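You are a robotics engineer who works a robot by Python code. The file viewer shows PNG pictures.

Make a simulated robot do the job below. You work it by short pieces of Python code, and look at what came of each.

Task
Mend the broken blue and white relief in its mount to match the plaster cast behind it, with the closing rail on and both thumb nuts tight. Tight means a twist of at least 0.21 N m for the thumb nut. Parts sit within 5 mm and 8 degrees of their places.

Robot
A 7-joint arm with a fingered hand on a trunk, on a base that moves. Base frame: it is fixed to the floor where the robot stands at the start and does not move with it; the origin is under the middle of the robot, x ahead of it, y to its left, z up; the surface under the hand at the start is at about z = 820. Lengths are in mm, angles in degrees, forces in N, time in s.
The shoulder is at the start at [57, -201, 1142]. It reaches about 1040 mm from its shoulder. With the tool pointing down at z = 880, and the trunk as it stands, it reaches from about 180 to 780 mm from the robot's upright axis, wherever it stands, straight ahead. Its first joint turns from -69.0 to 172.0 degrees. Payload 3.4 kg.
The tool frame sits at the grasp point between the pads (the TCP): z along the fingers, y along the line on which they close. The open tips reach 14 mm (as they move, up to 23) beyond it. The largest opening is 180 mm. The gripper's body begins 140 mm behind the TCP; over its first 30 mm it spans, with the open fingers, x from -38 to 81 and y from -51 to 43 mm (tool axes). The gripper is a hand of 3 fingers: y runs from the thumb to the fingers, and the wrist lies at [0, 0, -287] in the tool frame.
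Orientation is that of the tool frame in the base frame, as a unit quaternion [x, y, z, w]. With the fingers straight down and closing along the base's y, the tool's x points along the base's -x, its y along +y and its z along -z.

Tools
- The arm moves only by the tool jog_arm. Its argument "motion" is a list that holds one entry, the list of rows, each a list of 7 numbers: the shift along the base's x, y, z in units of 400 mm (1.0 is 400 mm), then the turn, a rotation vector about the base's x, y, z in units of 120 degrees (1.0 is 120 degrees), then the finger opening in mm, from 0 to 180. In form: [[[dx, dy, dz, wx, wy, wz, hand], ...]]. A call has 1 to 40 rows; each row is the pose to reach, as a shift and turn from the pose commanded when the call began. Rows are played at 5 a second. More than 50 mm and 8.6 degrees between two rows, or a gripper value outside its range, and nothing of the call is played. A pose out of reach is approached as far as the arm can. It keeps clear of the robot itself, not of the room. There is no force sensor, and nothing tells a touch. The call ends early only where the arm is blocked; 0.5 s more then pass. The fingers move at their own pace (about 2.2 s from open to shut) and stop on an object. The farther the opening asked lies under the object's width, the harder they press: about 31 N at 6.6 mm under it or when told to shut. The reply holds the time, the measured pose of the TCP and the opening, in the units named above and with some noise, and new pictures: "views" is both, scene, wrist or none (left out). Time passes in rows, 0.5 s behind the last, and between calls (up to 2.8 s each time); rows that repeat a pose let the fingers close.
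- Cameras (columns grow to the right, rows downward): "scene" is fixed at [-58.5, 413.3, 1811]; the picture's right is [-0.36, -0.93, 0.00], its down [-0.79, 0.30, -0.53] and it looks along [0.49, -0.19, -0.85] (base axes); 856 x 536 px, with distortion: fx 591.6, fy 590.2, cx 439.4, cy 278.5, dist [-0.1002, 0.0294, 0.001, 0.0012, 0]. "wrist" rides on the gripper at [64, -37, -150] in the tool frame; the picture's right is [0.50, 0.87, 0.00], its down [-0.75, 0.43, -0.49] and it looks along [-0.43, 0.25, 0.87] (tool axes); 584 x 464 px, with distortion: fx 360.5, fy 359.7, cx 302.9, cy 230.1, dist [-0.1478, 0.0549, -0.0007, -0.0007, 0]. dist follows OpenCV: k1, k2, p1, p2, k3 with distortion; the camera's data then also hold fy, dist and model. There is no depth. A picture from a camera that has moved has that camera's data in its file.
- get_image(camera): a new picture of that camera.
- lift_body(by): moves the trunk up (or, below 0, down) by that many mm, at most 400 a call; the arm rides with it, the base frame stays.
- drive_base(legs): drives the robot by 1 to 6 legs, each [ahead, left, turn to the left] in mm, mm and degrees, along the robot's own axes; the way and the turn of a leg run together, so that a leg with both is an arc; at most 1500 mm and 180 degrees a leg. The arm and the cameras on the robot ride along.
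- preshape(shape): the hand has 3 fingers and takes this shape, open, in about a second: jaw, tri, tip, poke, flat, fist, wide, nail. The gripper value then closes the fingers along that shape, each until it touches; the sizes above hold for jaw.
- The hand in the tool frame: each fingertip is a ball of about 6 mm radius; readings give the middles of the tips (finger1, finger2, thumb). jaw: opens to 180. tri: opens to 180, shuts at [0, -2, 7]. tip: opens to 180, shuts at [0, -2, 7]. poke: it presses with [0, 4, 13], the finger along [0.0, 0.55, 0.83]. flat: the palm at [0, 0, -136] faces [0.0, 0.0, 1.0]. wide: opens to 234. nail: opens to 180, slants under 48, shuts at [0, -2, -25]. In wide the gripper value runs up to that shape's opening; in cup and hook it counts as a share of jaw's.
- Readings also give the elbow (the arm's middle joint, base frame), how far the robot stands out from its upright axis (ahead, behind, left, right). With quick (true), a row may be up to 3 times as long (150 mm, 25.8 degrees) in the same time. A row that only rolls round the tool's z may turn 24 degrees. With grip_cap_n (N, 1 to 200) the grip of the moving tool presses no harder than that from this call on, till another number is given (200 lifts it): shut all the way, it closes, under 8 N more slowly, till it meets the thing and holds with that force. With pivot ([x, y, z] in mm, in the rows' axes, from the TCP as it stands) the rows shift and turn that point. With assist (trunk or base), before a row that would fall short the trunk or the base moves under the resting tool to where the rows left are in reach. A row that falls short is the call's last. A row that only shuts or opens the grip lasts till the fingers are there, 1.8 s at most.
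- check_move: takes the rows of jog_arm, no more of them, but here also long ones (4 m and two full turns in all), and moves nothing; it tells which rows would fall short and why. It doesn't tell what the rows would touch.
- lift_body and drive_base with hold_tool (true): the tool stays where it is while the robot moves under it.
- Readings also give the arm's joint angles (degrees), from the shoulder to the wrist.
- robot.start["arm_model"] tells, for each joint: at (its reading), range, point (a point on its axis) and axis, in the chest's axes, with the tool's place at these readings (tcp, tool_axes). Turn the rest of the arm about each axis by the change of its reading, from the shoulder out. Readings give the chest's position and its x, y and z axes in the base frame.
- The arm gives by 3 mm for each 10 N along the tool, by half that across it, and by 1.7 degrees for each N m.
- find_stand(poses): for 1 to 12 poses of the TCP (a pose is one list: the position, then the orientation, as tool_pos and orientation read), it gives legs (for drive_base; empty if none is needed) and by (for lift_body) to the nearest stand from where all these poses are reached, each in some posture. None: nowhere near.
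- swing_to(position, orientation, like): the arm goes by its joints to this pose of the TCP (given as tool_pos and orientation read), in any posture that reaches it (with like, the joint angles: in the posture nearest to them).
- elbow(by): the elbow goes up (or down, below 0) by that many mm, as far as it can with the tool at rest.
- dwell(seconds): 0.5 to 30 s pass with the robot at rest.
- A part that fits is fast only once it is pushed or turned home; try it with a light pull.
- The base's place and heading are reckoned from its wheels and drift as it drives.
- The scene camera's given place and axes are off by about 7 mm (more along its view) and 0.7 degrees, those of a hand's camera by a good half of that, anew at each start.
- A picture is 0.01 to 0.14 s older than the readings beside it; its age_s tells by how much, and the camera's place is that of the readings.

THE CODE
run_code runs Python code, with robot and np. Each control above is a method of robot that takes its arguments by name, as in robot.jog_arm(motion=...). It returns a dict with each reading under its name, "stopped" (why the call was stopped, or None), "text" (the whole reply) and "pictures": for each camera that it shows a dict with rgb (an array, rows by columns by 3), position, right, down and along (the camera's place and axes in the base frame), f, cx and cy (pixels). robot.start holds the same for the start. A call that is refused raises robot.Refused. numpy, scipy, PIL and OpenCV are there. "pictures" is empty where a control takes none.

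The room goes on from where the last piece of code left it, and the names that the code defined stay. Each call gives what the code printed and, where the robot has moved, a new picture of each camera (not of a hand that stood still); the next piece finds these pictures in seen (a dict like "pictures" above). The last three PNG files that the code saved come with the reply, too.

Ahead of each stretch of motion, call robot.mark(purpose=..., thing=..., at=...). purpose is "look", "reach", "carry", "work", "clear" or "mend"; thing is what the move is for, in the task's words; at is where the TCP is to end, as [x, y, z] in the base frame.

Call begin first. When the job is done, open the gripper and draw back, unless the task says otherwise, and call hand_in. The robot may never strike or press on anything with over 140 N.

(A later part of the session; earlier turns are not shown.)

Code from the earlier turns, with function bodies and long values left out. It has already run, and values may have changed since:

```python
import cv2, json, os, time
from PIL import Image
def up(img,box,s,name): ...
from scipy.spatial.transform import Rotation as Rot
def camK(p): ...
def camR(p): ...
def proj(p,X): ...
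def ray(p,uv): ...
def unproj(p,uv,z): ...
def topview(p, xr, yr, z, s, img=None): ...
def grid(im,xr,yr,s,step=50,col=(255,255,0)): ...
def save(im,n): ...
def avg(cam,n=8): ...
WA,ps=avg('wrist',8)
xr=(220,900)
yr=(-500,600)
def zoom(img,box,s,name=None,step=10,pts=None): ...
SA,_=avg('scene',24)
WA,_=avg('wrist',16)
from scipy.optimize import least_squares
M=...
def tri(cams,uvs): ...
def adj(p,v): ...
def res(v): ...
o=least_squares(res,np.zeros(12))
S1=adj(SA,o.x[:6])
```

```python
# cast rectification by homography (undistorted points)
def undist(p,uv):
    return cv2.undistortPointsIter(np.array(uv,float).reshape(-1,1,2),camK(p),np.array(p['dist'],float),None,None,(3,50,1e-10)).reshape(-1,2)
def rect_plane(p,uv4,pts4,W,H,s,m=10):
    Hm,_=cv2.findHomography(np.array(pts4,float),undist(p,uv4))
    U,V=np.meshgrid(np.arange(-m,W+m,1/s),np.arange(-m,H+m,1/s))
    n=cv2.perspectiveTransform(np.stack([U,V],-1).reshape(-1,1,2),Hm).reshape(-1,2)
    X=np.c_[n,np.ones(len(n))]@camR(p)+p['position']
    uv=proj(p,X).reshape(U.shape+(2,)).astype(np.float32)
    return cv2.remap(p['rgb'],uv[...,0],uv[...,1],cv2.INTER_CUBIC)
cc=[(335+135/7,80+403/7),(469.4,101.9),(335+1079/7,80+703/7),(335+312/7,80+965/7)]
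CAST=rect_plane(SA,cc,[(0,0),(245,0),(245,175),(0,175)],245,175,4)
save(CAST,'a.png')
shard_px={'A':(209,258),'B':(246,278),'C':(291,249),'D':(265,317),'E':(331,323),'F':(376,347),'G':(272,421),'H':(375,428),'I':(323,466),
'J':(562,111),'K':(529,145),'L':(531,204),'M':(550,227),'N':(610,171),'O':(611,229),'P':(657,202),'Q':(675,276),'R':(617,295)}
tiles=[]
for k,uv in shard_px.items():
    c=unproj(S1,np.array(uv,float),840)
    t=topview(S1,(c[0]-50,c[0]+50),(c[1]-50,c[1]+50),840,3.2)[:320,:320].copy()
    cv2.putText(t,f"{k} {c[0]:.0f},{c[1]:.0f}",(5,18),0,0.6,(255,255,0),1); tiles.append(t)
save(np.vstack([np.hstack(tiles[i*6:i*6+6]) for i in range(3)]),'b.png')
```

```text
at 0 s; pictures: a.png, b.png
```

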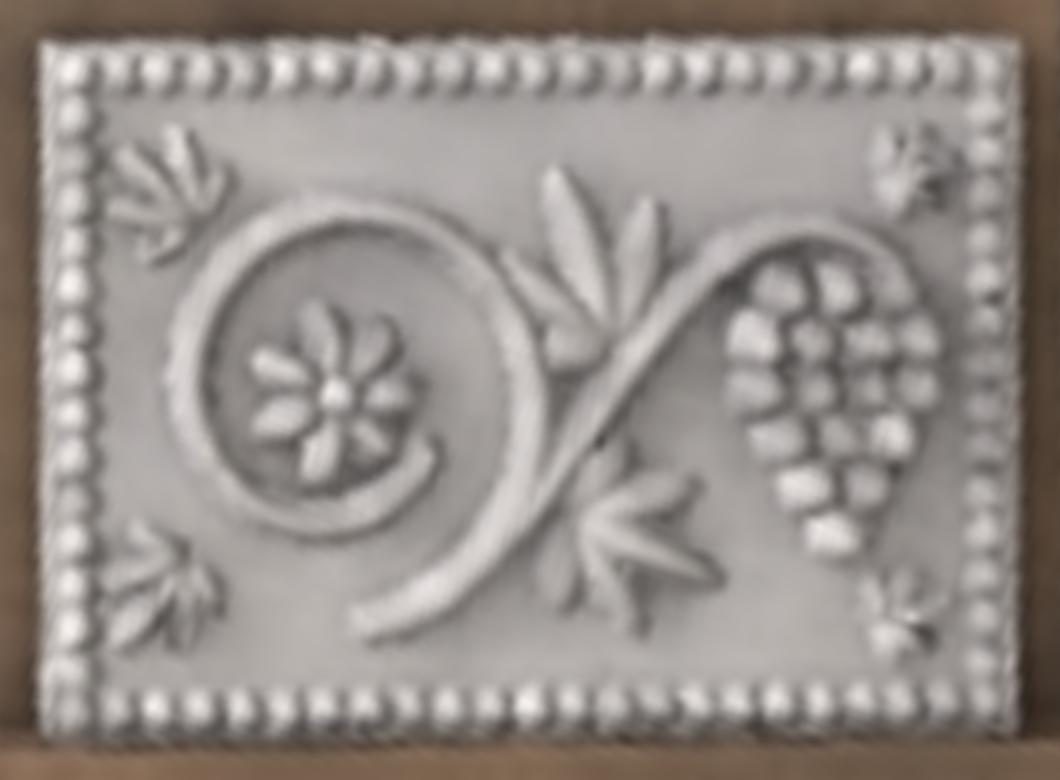

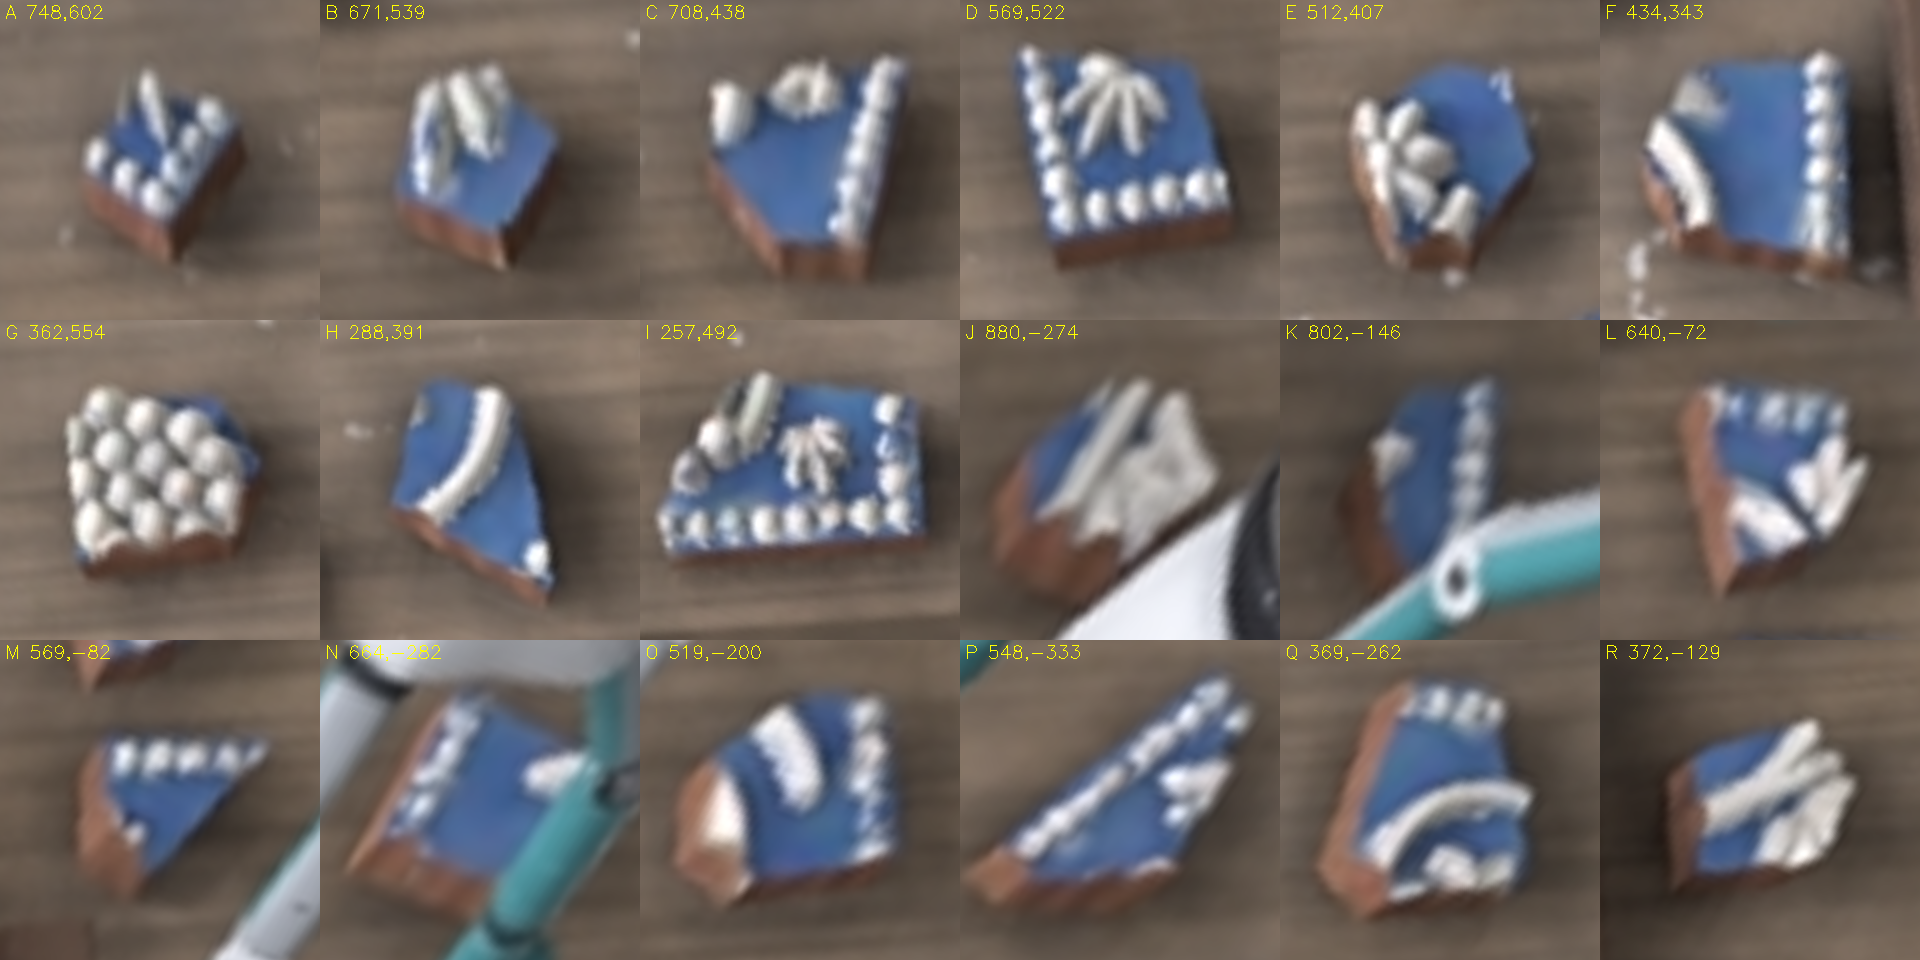

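```python
st=robot.start
def Rq(q): return Rot.from_quat(q).as_matrix()
tips=np.array(st['fingertips'])@Rq(st['orientation']).T+st['tool_pos']
print(tips)
zoom(WA['rgb'],(0,0,584,464),2,'a.png',step=20,pts=proj(WA,tips))
zoom(SA['rgb'],(490,10,700,290),5,'b.png',step=20,pts=proj(S1,tips))
def Rdown(yaw): return Rot.from_euler('z',yaw,degrees=True).as_matrix()@np.diag([-1.,1,-1])
def quat(R): return Rot.from_matrix(R).as_quat()
for k,uv in shard_px.items():
    c=unproj(S1,np.array(uv,float),840)
    r=robot.find_stand(poses=[list(c)+list(quat(Rdown(0)))])
    print(k,c.round(),r['text'])
r=robot.check_move(motion=[[[ (748-443)/400,(602+15)/400,(840-1076)/400,0,0,0,180]]]); print(r)
r=robot.check_move(motion=[[[ (880-443)/400,(-274+15)/400,(840-1076)/400,0,0,0,180]]]); print(r)
```

```text
[[ 360.4   32.3 1069.2]
 [ 526.9   32.6 1068.9]
 [ 442.9 -110.8 1069.2]]
A [748. 602. 840.] legs: [[75.0, 375.0, 0.0], [0.0, 0.0, 30.0]]
by: -100.0
B [671. 539. 840.] legs: [[150.0, 300.0, 0.0]]
by: -100.0
C [708. 438. 840.] legs: [[150.0, 300.0, 0.0]]
by: 0.0
D [569. 522. 840.] legs: [[150.0, 225.0, 0.0]]
by: -100.0
E [512. 407. 840.] legs: [[75.0, 150.0, 0.0]]
by: 0.0
F [434. 343. 840.] legs: [[0.0, 75.0, 0.0]]
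by: 0.0
G [362. 554. 840.] legs: [[75.0, 225.0, 0.0]]
by: 0.0
H [288. 391. 840.] legs: [[0.0, 75.0, 0.0]]
by: 0.0
I [257. 492. 840.] legs: [[-75.0, 150.0, 0.0]]
by: 0.0
J [ 880. -274.  840.] legs: [[150.0, 0.0, 0.0], [0.0, 0.0, 15.0]]
by: -100.0
K [ 802. -146.  840.] legs: [[150.0, 0.0, 0.0]]
by: 0.0
L [640. -72. 840.] legs: []
by: 0.0
M [569. -82. 840.] legs: []
by: 0.0
N [ 664. -282.  840.] legs: []
by: -100.0
O [ 519. -200.  840.] legs: []
by: 0.0
P [ 548. -333.  840.] legs: []
by: 0.0
Q [ 369. -262.  840.] legs: []
by: 0.0
R [ 372. -129.  840.] legs: []
by: 0.0
{'stopped': None, 'text': 'would fall short: row 1 (row 1: joint 2 at its end (1 is at the shoulder); short by 372.0 mm and 0.0 degrees; no clear posture reaches the last pose from here; it does with the base 318.0 mm ahead and 318.0 to the left; with assist the robot looks for a place from which the rows are in reach)\nfingertips at the last pose, as now bent (base frame): [[664.0, 652.0, 834.0], [830.0, 652.0, 834.0], [747.0, 508.0, 834.0]]', 'would fall short': 'row 1 (row 1: joint 2 at its end (1 is at the shoulder); short by 372.0 mm and 0.0 degrees; no clear posture reaches the last pose from here; it does with the base 318.0 mm ahead and 318.0 to the left; with assist the robot looks for a place from which the rows are in reach)', 'fingertips at the last pose, as now bent (base frame)': [[664.0, 652.0, 834.0], [830.0, 652.0, 834.0], [747.0, 508.0, 834.0]], 'pictures': {}}
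{'stopped': None, 'text': 'would fall short: row 1 (row 1: the arm is stretched; short by 89.0 mm and 0.0 degrees; the last pose is in reach with the trunk moved by -200.0 mm; with assist the robot looks for a place from which the rows are in reach)\nfingertips at the last pose, as now bent (base frame): [[796.0, -224.0, 834.0], [962.0, -224.0, 834.0], [879.0, -368.0, 834.0]]', 'would fall short': 'row 1 (row 1: the arm is stretched; short by 89.0 mm and 0.0 degrees; the last pose is in reach with the trunk moved by -200.0 mm; with assist the robot looks for a place from which the rows are in reach)', 'fingertips at the last pose, as now bent (base frame)': [[796.0, -224.0, 834.0], [962.0, -224.0, 834.0], [879.0, -368.0, 834.0]], 'pictures': {}}
at 0 s; pictures: scene, wrist, a.png, b.png
```

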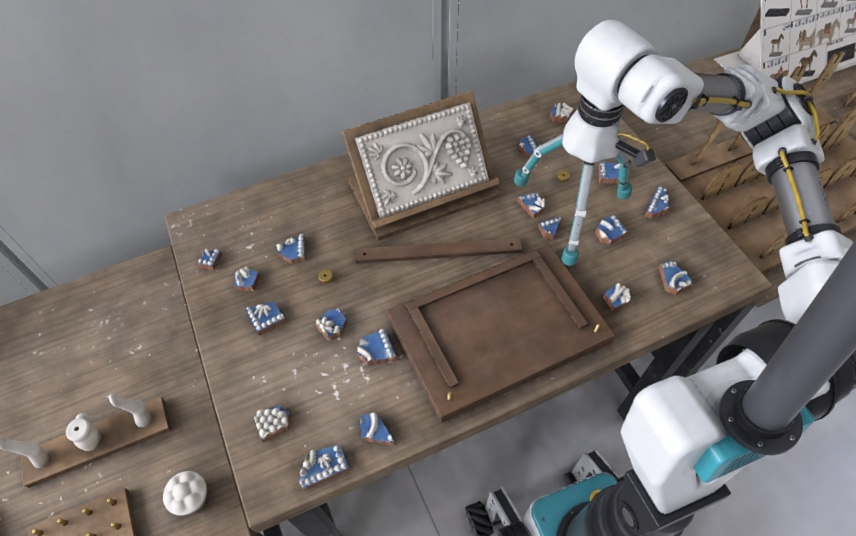

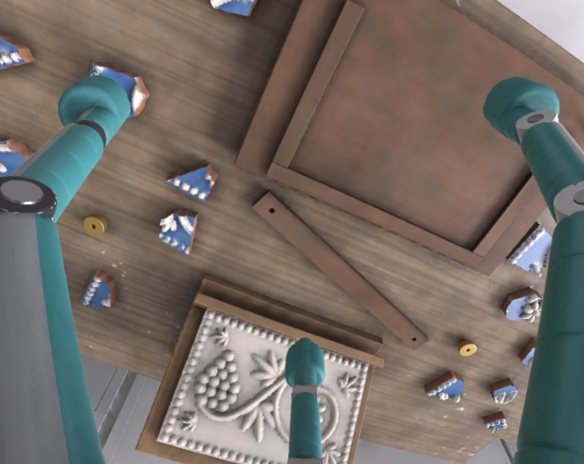

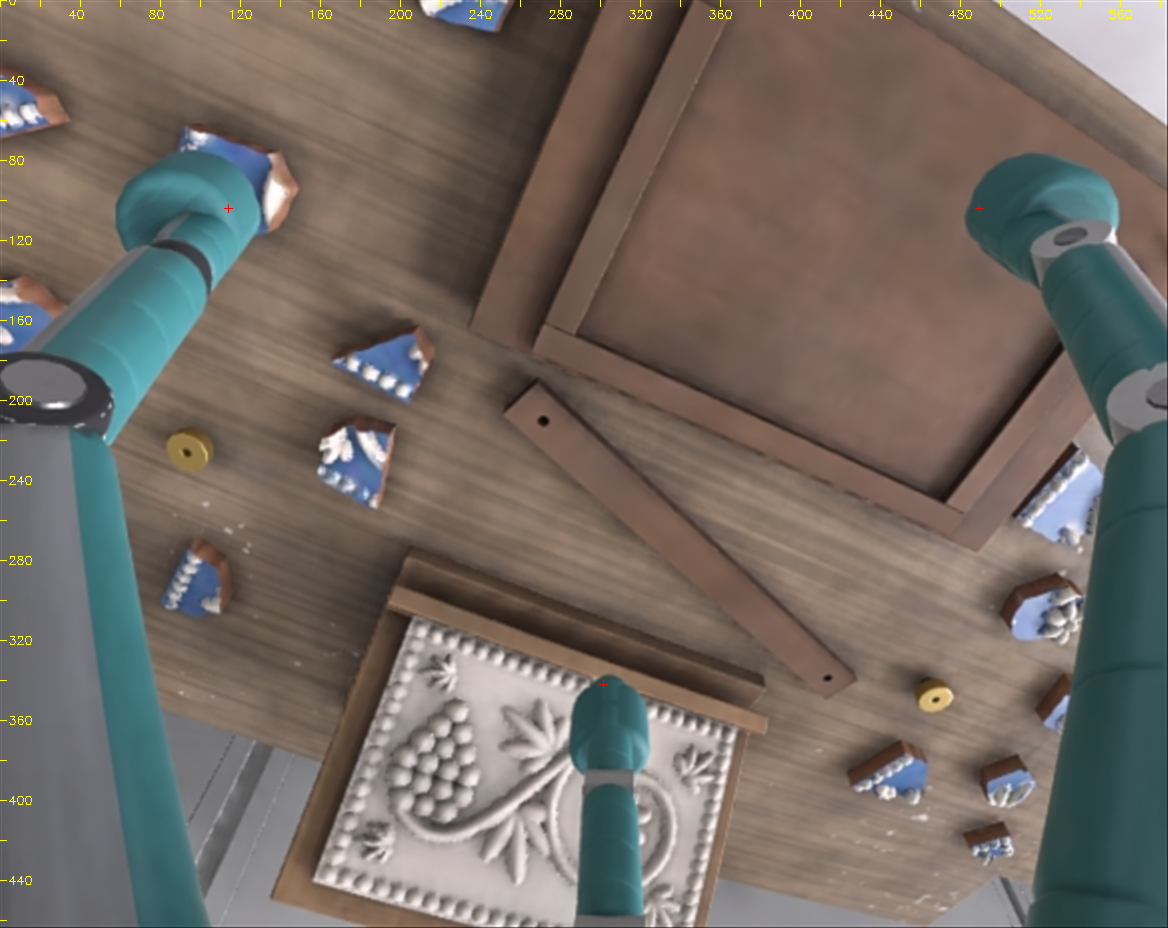

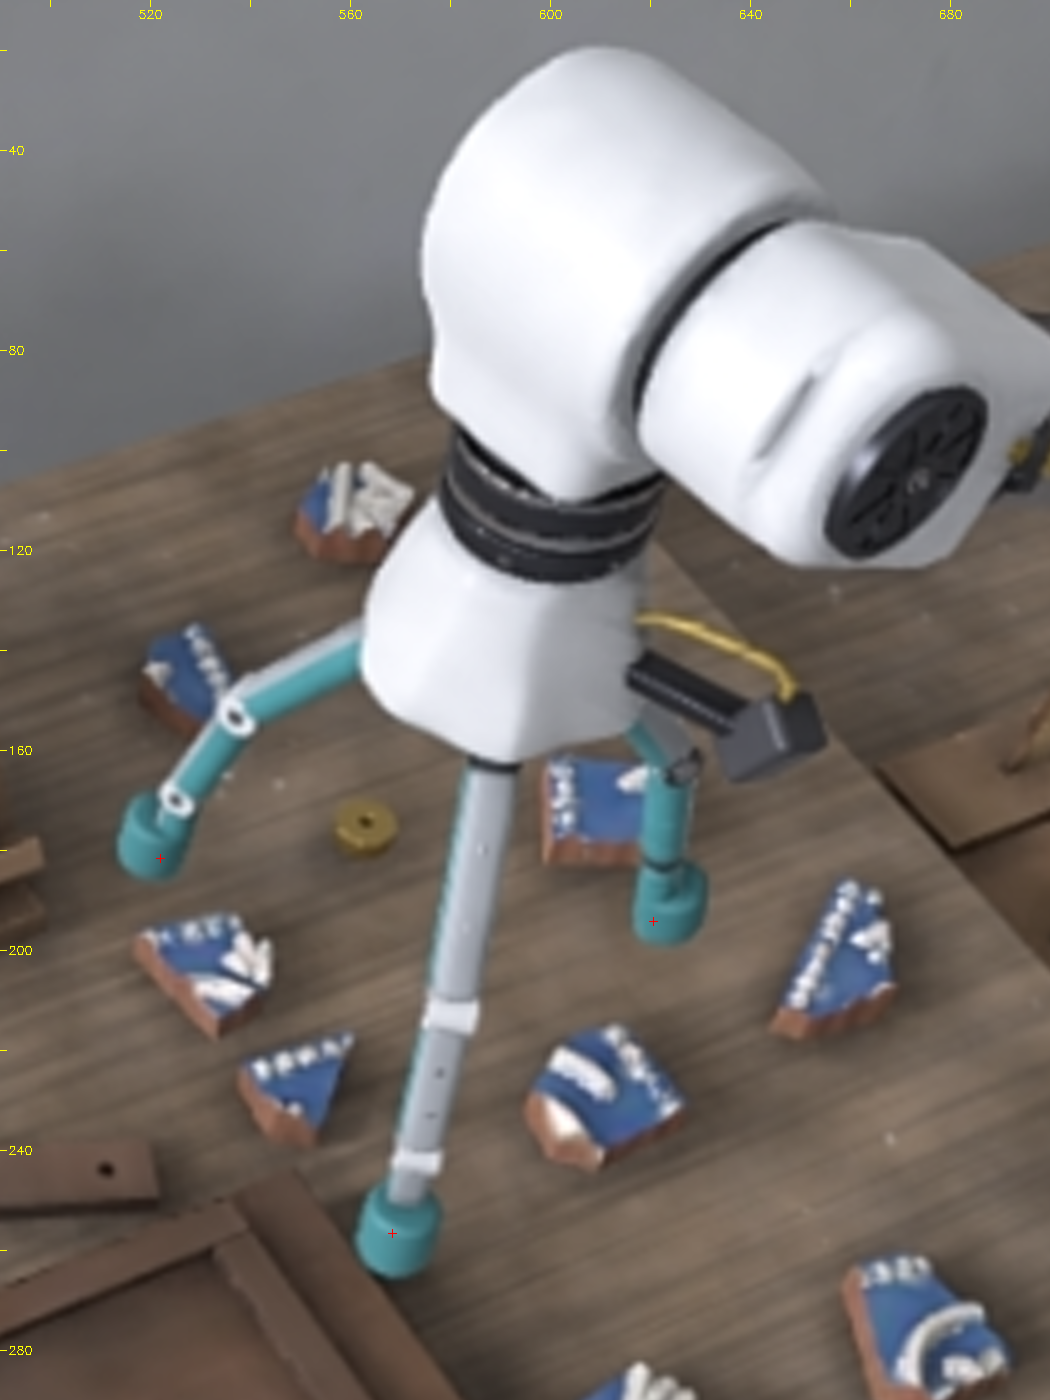

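```python
import pickle
AM=st['arm_model']
def fk_chest(q):
    T=np.eye(4)
    for i in range(7):
        a=np.array(AM['axis'][i]); a=a/np.linalg.norm(a); p=np.array(AM['point'][i])
        R=Rot.from_rotvec(a*np.radians(q[i]-AM['at'][i])).as_matrix()
        Ti=np.eye(4); Ti[:3,:3]=R; Ti[:3,3]=p-R@p; T=T@Ti
    T0=np.eye(4); T0[:3,:3]=np.array(AM['tool_axes']).T; T0[:3,3]=AM['tcp']
    return T@T0
def chestT(r):
    T=np.eye(4); T[:3,:3]=np.array(r['chest axes']).T; T[:3,3]=r['chest position']; return T
print((chestT(st)@fk_chest(st['joint angles'])).round(3))
CMD={'p':np.array([443.5,-15.5,1076.2]),'R':Rdown(0),'w':180.0}
LOG=[]; VIEWS={}
def yaw_of(R): return np.degrees(np.arctan2(-R[0,1],R[1,1]))
def rows_from(poses):
    return [list((p-CMD['p'])/400)+list(np.degrees(Rot.from_matrix(R@CMD['R'].T).as_rotvec())/120)+[float(w)] for p,R,w in poses]
def path(wps,vmax=45,amax=8.0,blend=0,ease=True):
    """wps: list of (pos, yaw, width); yaw is continuous (unwrapped). Returns smooth row poses."""
    P=[np.r_[CMD['p'],CMD['yaw'],CMD['w']]]+[np.r_[p,y,w] for p,y,w in wps]
    D=[P[0]]
    for a,b in zip(P[:-1],P[1:]):
        L=max(np.linalg.norm(b[:3]-a[:3])/vmax,abs(b[3]-a[3])/amax,1e-3)
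        n=max(int(np.ceil(L*20)),1); D+=[a+(b-a)*(i+1)/n for i in range(n)]
    D=np.array(D)
    if blend>0:
        k=int(blend*20); ker=np.hanning(2*k+3)[1:-1]; ker/=ker.sum()
        E=np.vstack([np.repeat(D[:1],2*k,0),D,np.repeat(D[-1:],2*k,0)])
        D=np.stack([np.convolve(E[:,j],ker,'valid') for j in range(5)],1)
    n=max(int(np.ceil((len(D)-1)/20)),1)
    t=np.linspace(0,len(D)-1,n+1)[1:]
    return [np.array([np.interp(x,np.arange(len(D)),D[:,j]) for j in range(5)]) for x in t]
CMD['yaw']=0.0
def show(r):
    R=Rq(r['orientation']); 
    print('t',r['time_s'],'pos',r['tool_pos'],'yaw %.1f'%yaw_of(R),'tilt %.1f'%np.degrees(np.arccos(min(1,-R[2,2]))),'w',r['width'],'q',r['joint angles'],'stop',r['stopped'], 'base',r['robot x, y, heading'])
    for k in r:
        if k not in st and k not in ('pictures',): print('  ',k,r[k])
def play(Q,check=False,**kw):
    global LAST
    for i in range(0,len(Q),40):
        ch=Q[i:i+40]
        rows=rows_from([(q[:3],Rdown(q[3]),np.clip(q[4],0,180)) for q in ch])
        if check: return robot.check_move(motion=[rows])
        r=robot.jog_arm(motion=[rows],**kw); LOG.append(r); LAST=r
        q=ch[-1]; CMD.update(p=q[:3].copy(),yaw=float(q[3]),R=Rdown(q[3]),w=float(q[4])); show(r)
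        if r['stopped']: print('STOPPED',r['text']); break
    return r
def snap(name,n=6):
    v,_=avg('wrist',n); v['read']={k:x for k,x in LAST.items() if k!='pictures'}; VIEWS[name]=v; return v
LAST=st; WA['read']={k:x for k,x in st.items() if k!='pictures'}; VIEWS['w0']=WA
Q=path([((365,-200,950),-30,180),((545,-205,965),-30,180),((765,-215,945),-30,180)],blend=1)
print(len(Q),play(Q,check=True)['text'])
```

```text
[[-1.000000e+00 -1.000000e-03  4.000000e-03  4.391230e+02]
 [-1.000000e-03  1.000000e+00 -1.000000e-03 -1.214700e+01]
 [-4.000000e-03 -1.000000e-03 -1.000000e+00  1.078057e+03]
 [ 0.000000e+00  0.000000e+00  0.000000e+00  1.000000e+00]]
17 would fall short: row 6, 7 (row 6: joint 1, 4 at its end (1 is at the shoulder); short by 12.0 mm and 1.0 degrees; another posture of the arm reaches the last pose; with assist the robot looks for a place from which the rows are in reach)
fingertips at the last pose, as now bent (base frame): [[716.0, -130.0, 939.0], [860.0, -213.0, 939.0], [716.0, -296.0, 939.0]]
at 0 s; pictures: scene, wrist
```

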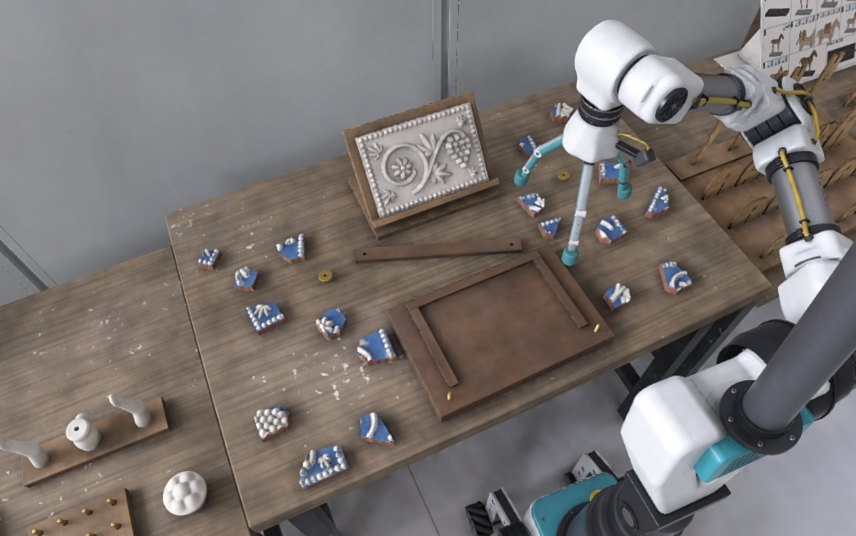

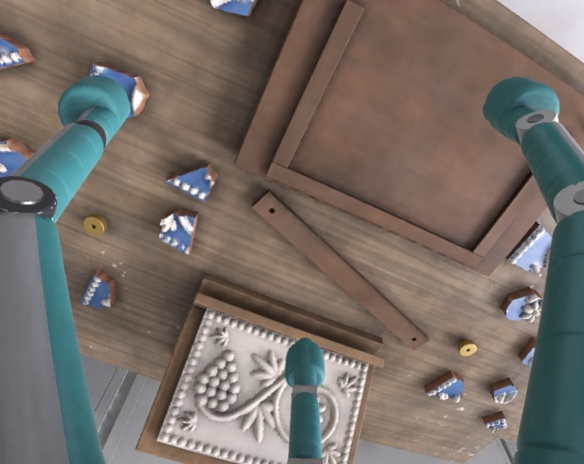

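```python
Q1=path([((560,-205,975),-30,180)],blend=1)
print(play(Q1,check=True)['text'])
robot.mark(purpose='look',thing='shards of the relief on the right',at=[560,-205,975])
play(Q1); v=snap('r1')
robot.mark(purpose='look',thing='shards of the relief on the far right',at=[760,-215,945])
play(path([((760,-215,945),-30,180)],blend=1)); v2=snap('r2')
zoom(v['rgb'],(0,0,584,464),2,'a.png',step=20); zoom(v2['rgb'],(0,0,584,464),2,'b.png',step=20);
```

```text
every row is in reach
fingertips at the last pose, as now bent (base frame): [[511.0, -120.0, 969.0], [655.0, -203.0, 969.0], [511.0, -286.0, 969.0]]
t 3.1 pos [557.3, -203.9, 973.3] yaw -29.9 tilt 0.3 w 179.7 q [105.5, 50.2, -83.3, 114.4, 101.0, -99.9, 5.4] stop None base [-1.8, -3.9, -0.2]
   joints allow a turn about the tool's z of [170.0, -180.0]
t 5.1 pos [759.1, -212.2, 945.8] yaw -30.0 tilt 0.2 w 179.7 q [102.1, 25.6, -85.9, 61.7, 91.2, -97.9, -23.8] stop None base [-1.7, -3.9, -0.2]
   joints allow a turn about the tool's z of [190.0, -140.0]
at 5 s; pictures: scene, wrist, a.png, b.png
```

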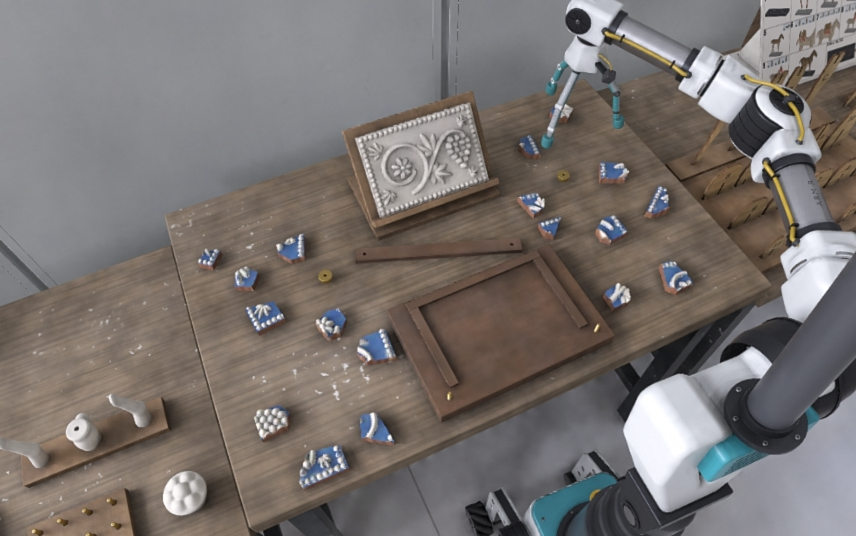

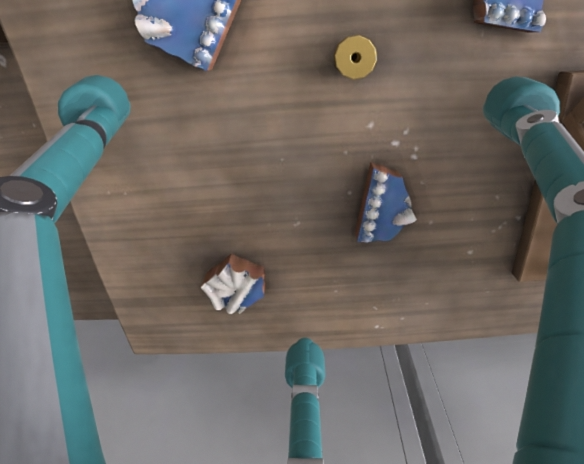

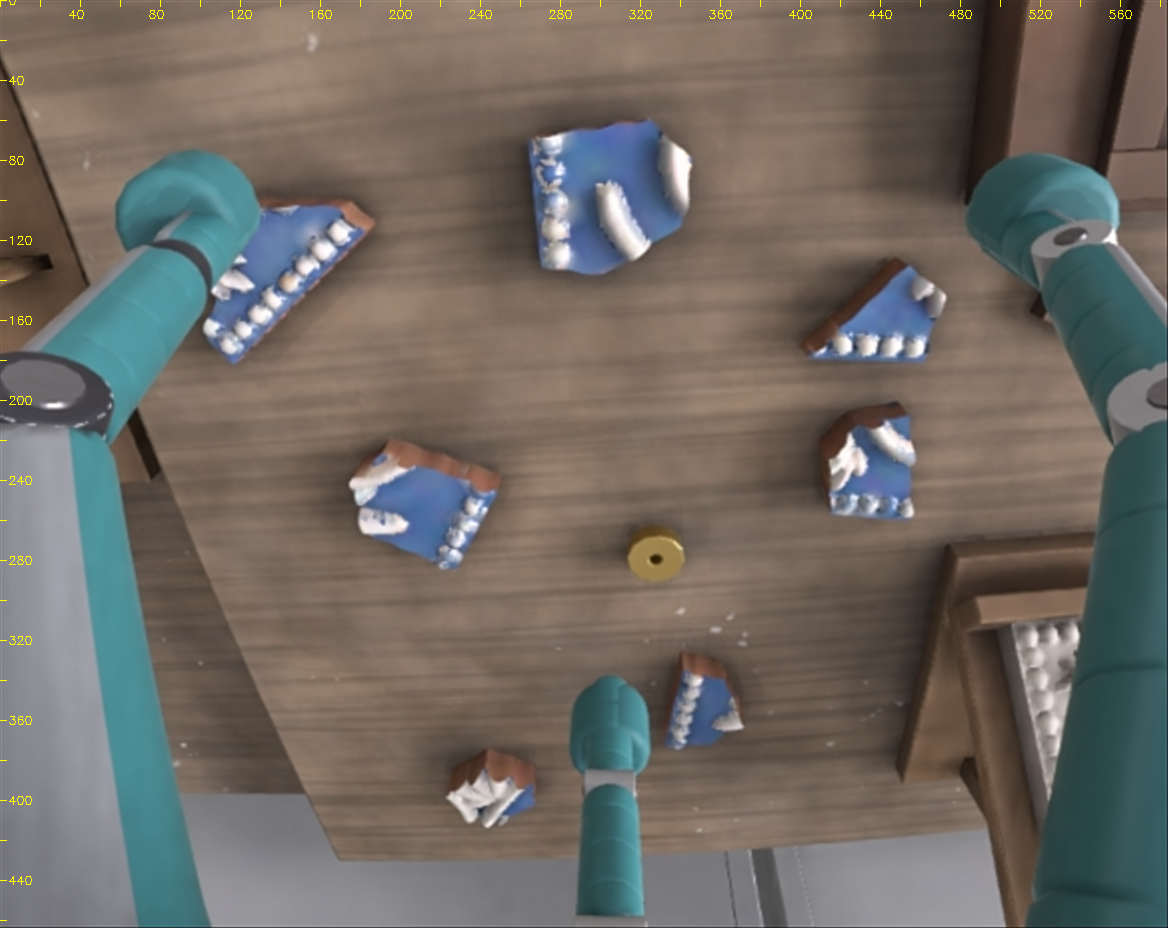

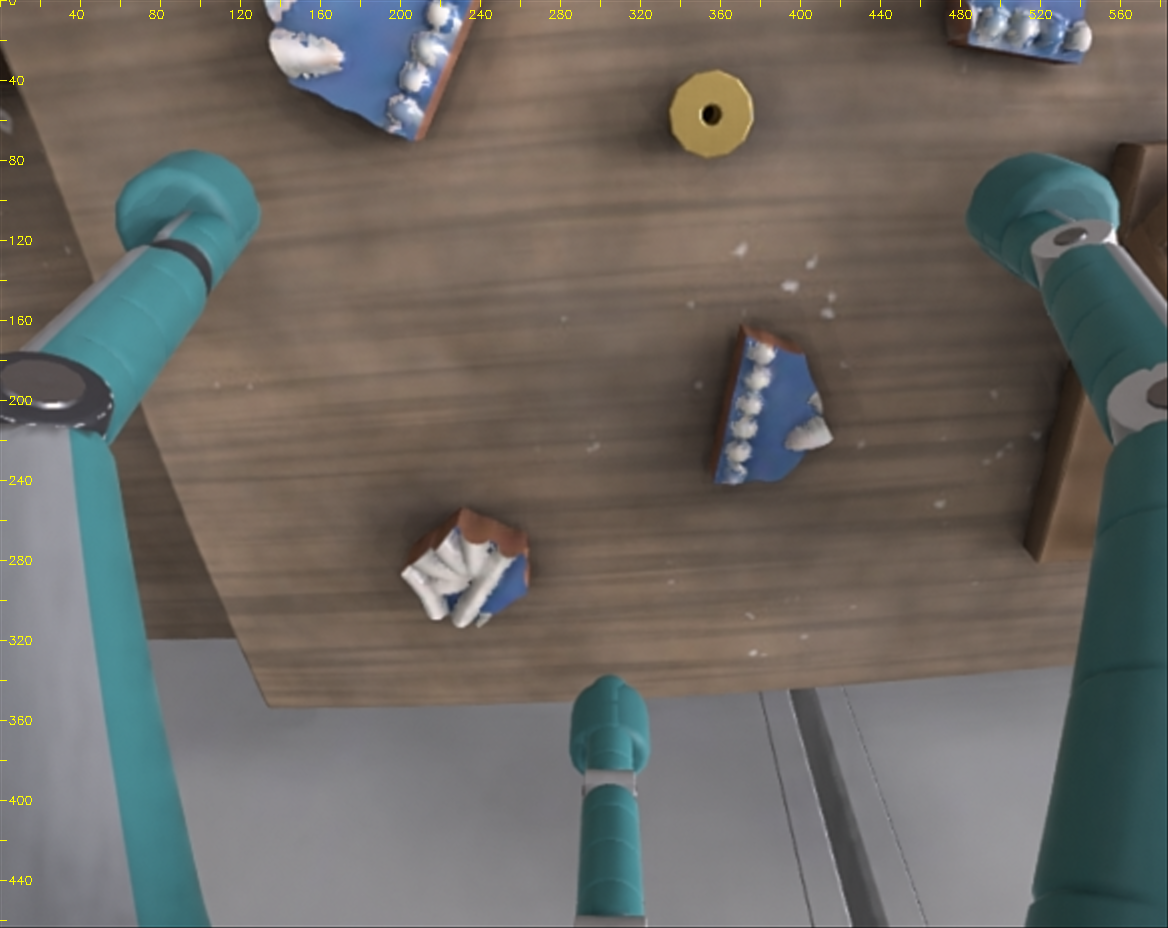

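```python
for n in ('r1','r2'):
    v=VIEWS[n]; r=v['read']; R=Rq(r['orientation']); print(n,v['position'],R.T@(v['position']-r['tool_pos']),(camR(v)@R).round(4).tolist(), r['chest position'], (chestT(r)@fk_chest(r['joint angles']))[:3,3])
for tgt in [((400,-225,945),60),((415,-225,945),60),((430,-225,945),50)]:
    print(tgt,play(path([(tgt[0],tgt[1],180)],blend=1),check=True)['text'][:200])
```

```text
r1 [ 484.6 -205.6 1125.9] [  62.91812013  -37.28951875 -152.39994078] [[0.499, 0.8666, -0.001], [-0.7548, 0.434, -0.4918], [-0.4258, 0.2462, 0.8707]] [37.6, -5.6, 1153.5] [ 554.23906344 -201.28884794  978.30527883]
r2 [ 686.1 -212.9 1095.9] [  63.22583882  -36.91365874 -149.997917  ] [[0.5024, 0.8646, -0.0012], [-0.753, 0.4369, -0.492], [-0.4249, 0.2481, 0.8706]] [39.2, -4.5, 1150.6] [ 756.20988337 -210.2084254   948.70195999]
((400, -225, 945), 60) every row is in reach
fingertips at the last pose, as now bent (base frame): [[316.0, -271.0, 939.0], [399.0, -127.0, 939.0], [482.0, -271.0, 939.0]]
((415, -225, 945), 60) every row is in reach
fingertips at the last pose, as now bent (base frame): [[331.0, -271.0, 939.0], [414.0, -127.0, 939.0], [497.0, -271.0, 939.0]]
((430, -225, 945), 50) every row is in reach
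fingertips at the last pose, as now bent (base frame): [[339.0, -256.0, 939.0], [445.0, -128.0, 939.0], [502.0, -285.0, 939.0]]
at 5 s; pictures: scene, wrist
```

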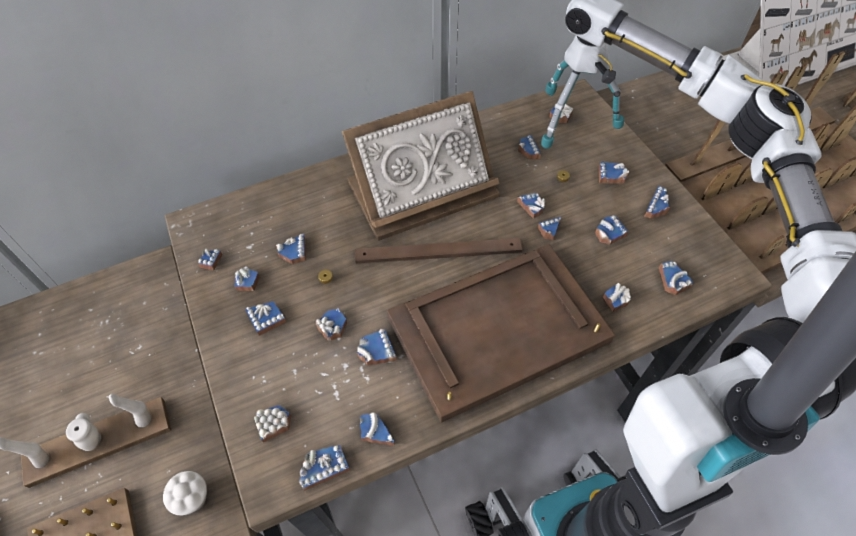

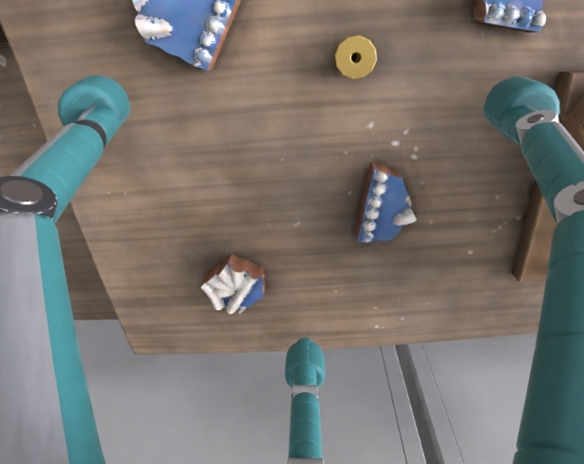

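```python
robot.mark(purpose='look',thing='shards of the relief on the near right',at=[400,-225,950])
play(path([((400,-225,950),60,180)],blend=1)); v=snap('r3')
Q=path([((385,45,1000),60,180)],blend=1); print(play(Q,check=True)['text'][:100])
robot.mark(purpose='look',thing='mount',at=[385,45,1000])
play(Q); v2=snap('m1')
zoom(v['rgb'],(0,0,584,464),2,'a.png',step=20); zoom(v2['rgb'],(0,0,584,464),2,'b.png',step=20);
```

```text
t 8.3 pos [398.8, -222.3, 950.8] yaw 60.0 tilt 0.3 w 179.7 q [103.4, 66.6, -78.5, 144.1, 106.3, -98.2, -71.1] stop None base [-1.9, -3.9, -0.2]
   joints allow a turn about the tool's z of [240.0, -100.0]
every row is in reach
fingertips at the last pose, as now bent (base frame): [[301.0, -1.0, 994.0], 
t 10.6 pos [385.7, 48.0, 1002.1] yaw 59.8 tilt 0.3 w 179.7 q [114.2, 21.9, -78.8, 128.7, 113.4, -93.3, -40.8] stop None base [-1.8, -4.0, -0.2]
   joints allow a turn about the tool's z of [260.0, -130.0]
at 11 s; pictures: scene, wrist, a.png, b.png
```

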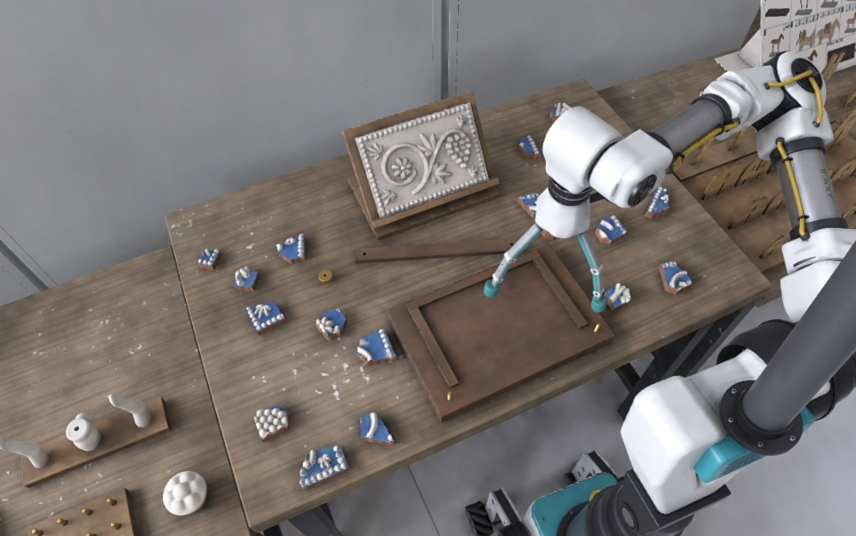

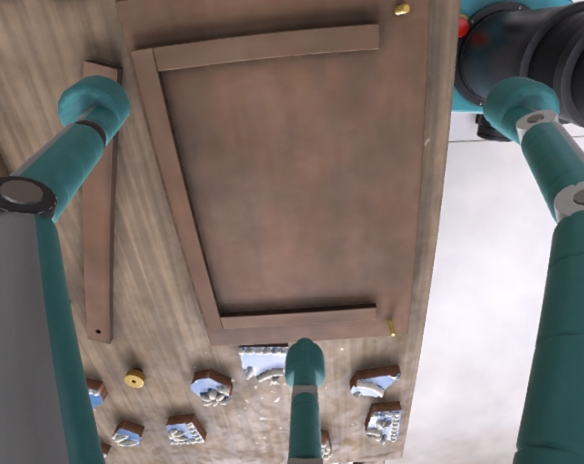

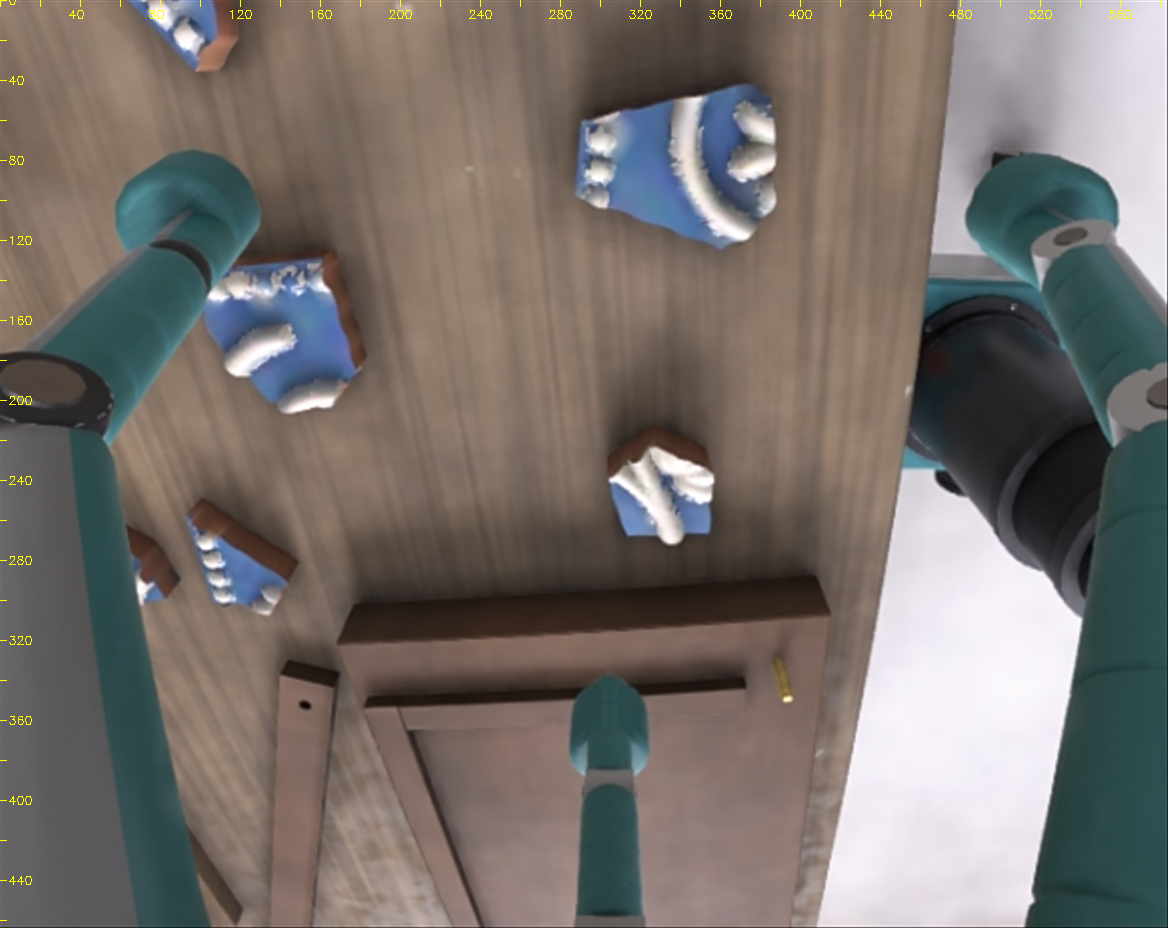

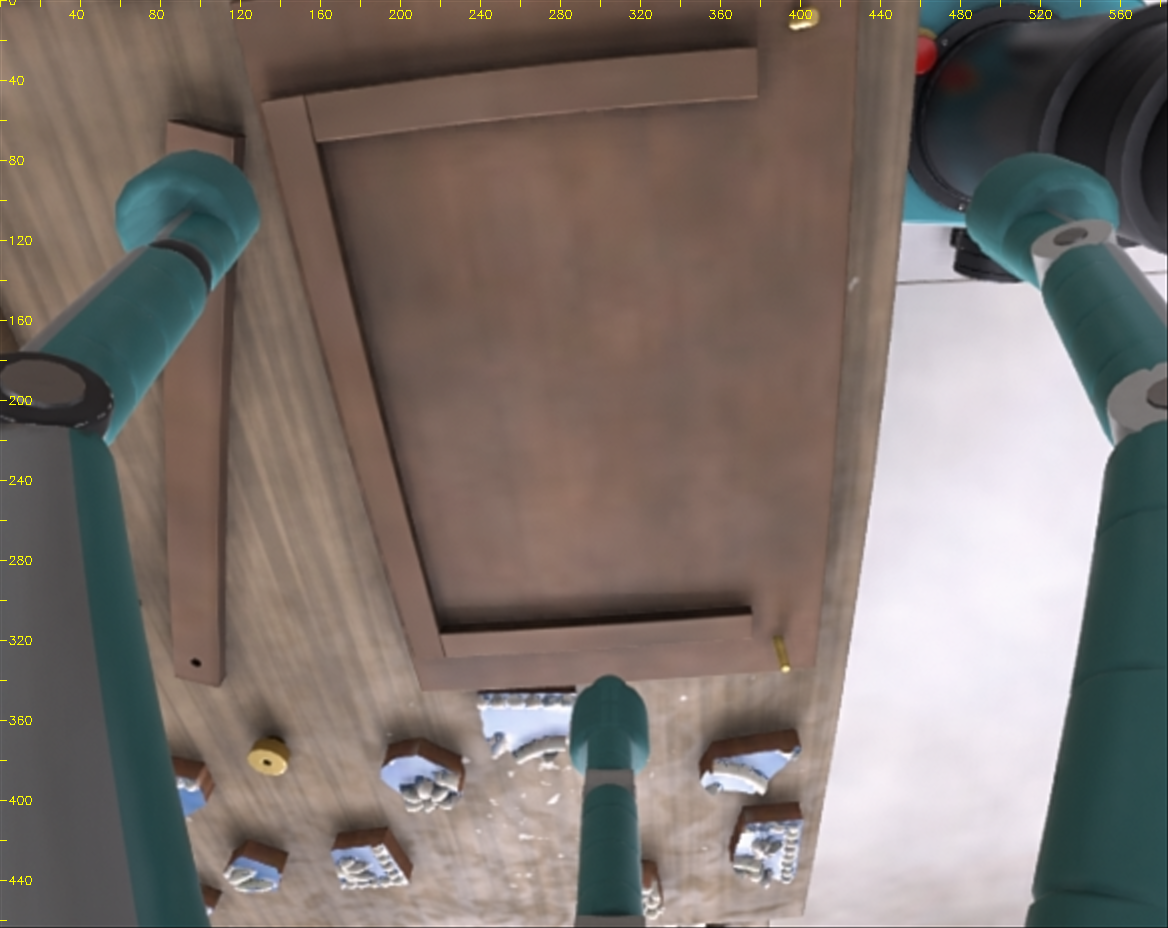

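```python
SB,_=avg('scene',12)
g=(255*(SB['rgb']/255.)**0.6).astype(np.uint8)
zoom(g,(220,380,700,536),3.5,'a.png',step=20)
zoom(g,(560,260,856,536),3.5,'b.png',step=20)
for n,uv,zs in [('wheel',(478,505),(0,100,150)),('front L',(497,490),(100,200,250)),('front R',(590,455),(100,200,250)),('legL',(320,508),(0,400,780)),('legL2',(335,535),(0,400,780)),('table corner L',(252,528),(825,)),('table corner R',(772,287),(825,)),('chest',(622,430),(1000,1100,1200)),('legR',(625,410),(0,400,780))]:
    print(n,[unproj(S1,np.array(uv,float),z).round() .tolist() for z in zs])
print(LAST['stands out'])
```

```text
wheel [[249.0, 167.0, 0.0], [232.0, 180.0, 100.0], [224.0, 186.0, 150.0]]
front L [[251.0, 113.0, 100.0], [233.0, 130.0, 200.0], [224.0, 139.0, 250.0]]
front R [[243.0, -181.0, 100.0], [226.0, -147.0, 200.0], [217.0, -130.0, 250.0]]
legL [[406.0, 608.0, 0.0], [305.0, 564.0, 400.0], [208.0, 522.0, 780.0]]
legL2 [[317.0, 588.0, 0.0], [235.0, 548.0, 400.0], [157.0, 510.0, 780.0]]
table corner L [[204.0, 628.0, 825.0]]
table corner R [[280.0, -448.0, 825.0]]
chest [[102.0, 66.0, 1000.0], [82.0, 108.0, 1100.0], [63.0, 150.0, 1200.0]]
legR [[349.0, -392.0, 0.0], [260.0, -216.0, 400.0], [175.0, -50.0, 780.0]]
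[491.0, 255.0, 238.0, 390.0]
at 11 s; pictures: a.png, b.png
```

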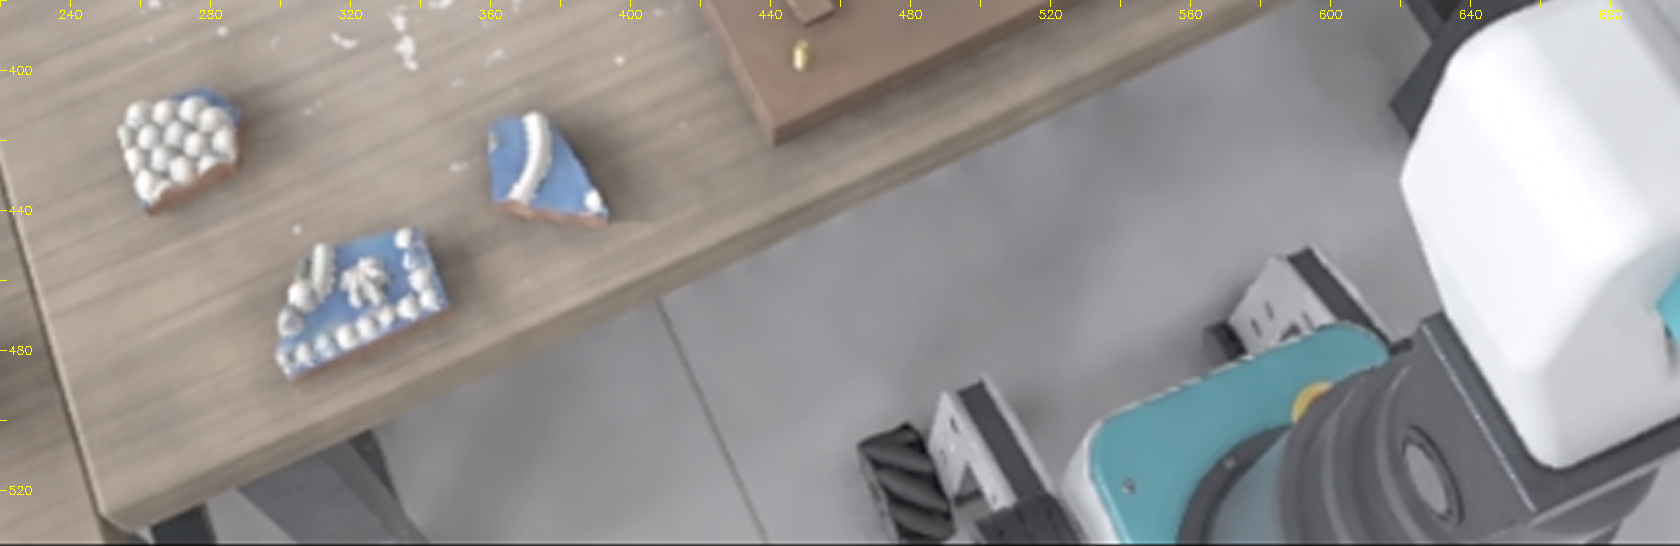

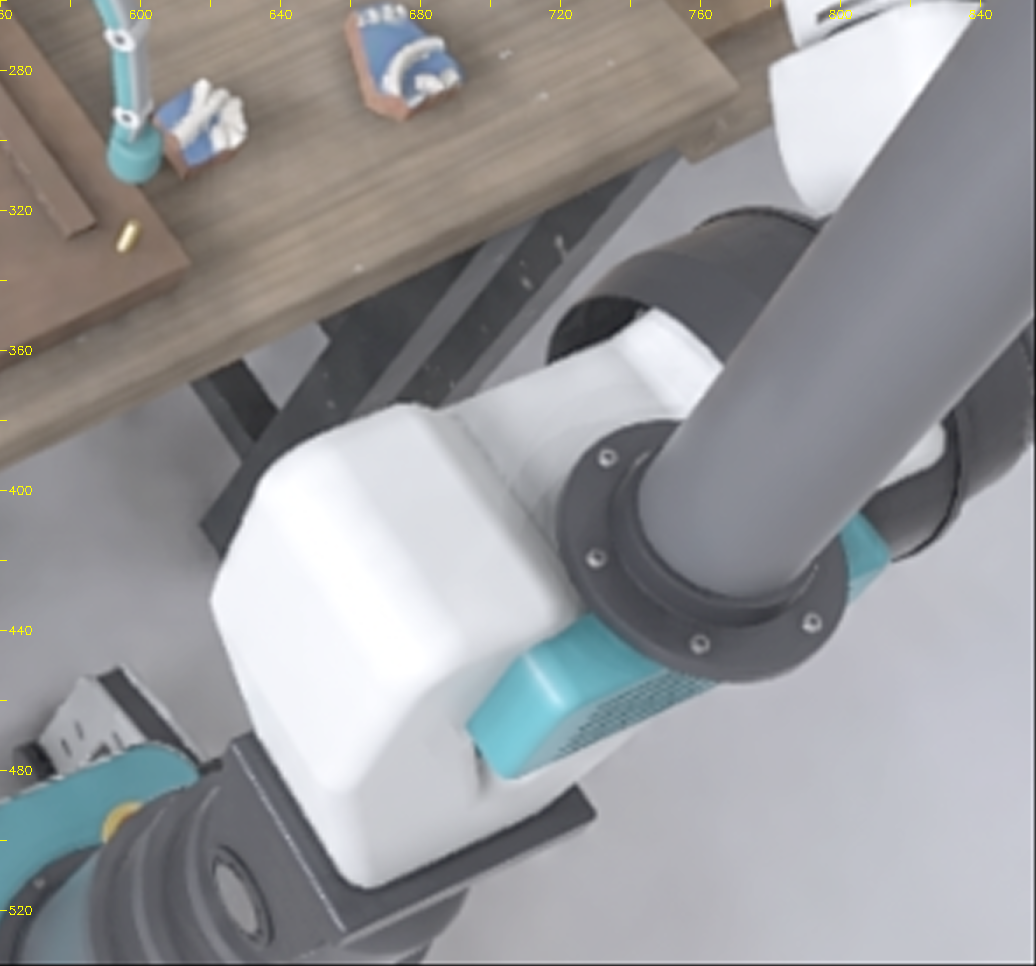

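```python
t0=time.time()
xs=list(range(200,900,50)); ys=list(range(400,-701,-100))
print('     '+' '.join('%4d'%y for y in ys))
for x in xs[::-1]:
    row=[]
    for y in ys:
        d=np.hypot(x-57,y+201)
        if d>860: row.append('   .'); continue
        r=robot.check_move(motion=[rows_from([(np.array([x,y,850.]),Rdown(60),180)])])
        t=r['text']
        if t.startswith('every'): row.append('  ok')
        else:
            import re
            m=re.search(r'short by ([\d.]+)',t); row.append('%4d'%float(m.group(1)) if m else '   ?')
    print('%4d '%x+' '.join(row))
print(time.time()-t0)
```

```text
400  300  200  100    0 -100 -200 -300 -400 -500 -600 -700
 850    .    .    .  102   71   51   44   50   72  108    .    .
 800    .    .   95   52   16   ok   ok   ok   14   53  102    .
 750    .  115   49   ok   ok   ok   ok   ok   ok   ok   48  112
 700    .   78    5   ok   ok   ok   ok   ok   ok   ok   ok   64
 650  130   43   ok   ok   ok   ok   ok   ok   ok   ok   ok   14
 600  105   12   ok   ok   ok   ok   ok   ok   ok   ok   ok   ok
 550   84   ok   ok   ok   ok   ok   ok   ok   ok   ok   ok   ok
 500   71   ok   ok   ok   ok   ok   ok   ok   ok   ok   ok   ok
 450   60   ok   ok   ok   ok   ok   ok   ok   ok   ok   ok   ok
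 400   56   ok   ok   ok   ok   ok   85  166  248  330  414  499
 350   59   ok   ok   ok   ok   24  117  202  295  381  475  561
 300   68   ok   ok   ok   ok   92  164  244  330  415  502  594
 250   83   ok   ok   ok   68  132  199  274  355  439  529  617
 200  102    9   ok   25  111  168  230  302  380  464  550  638
28.783604383468628
at 11 s; pictures: scene, wrist
```

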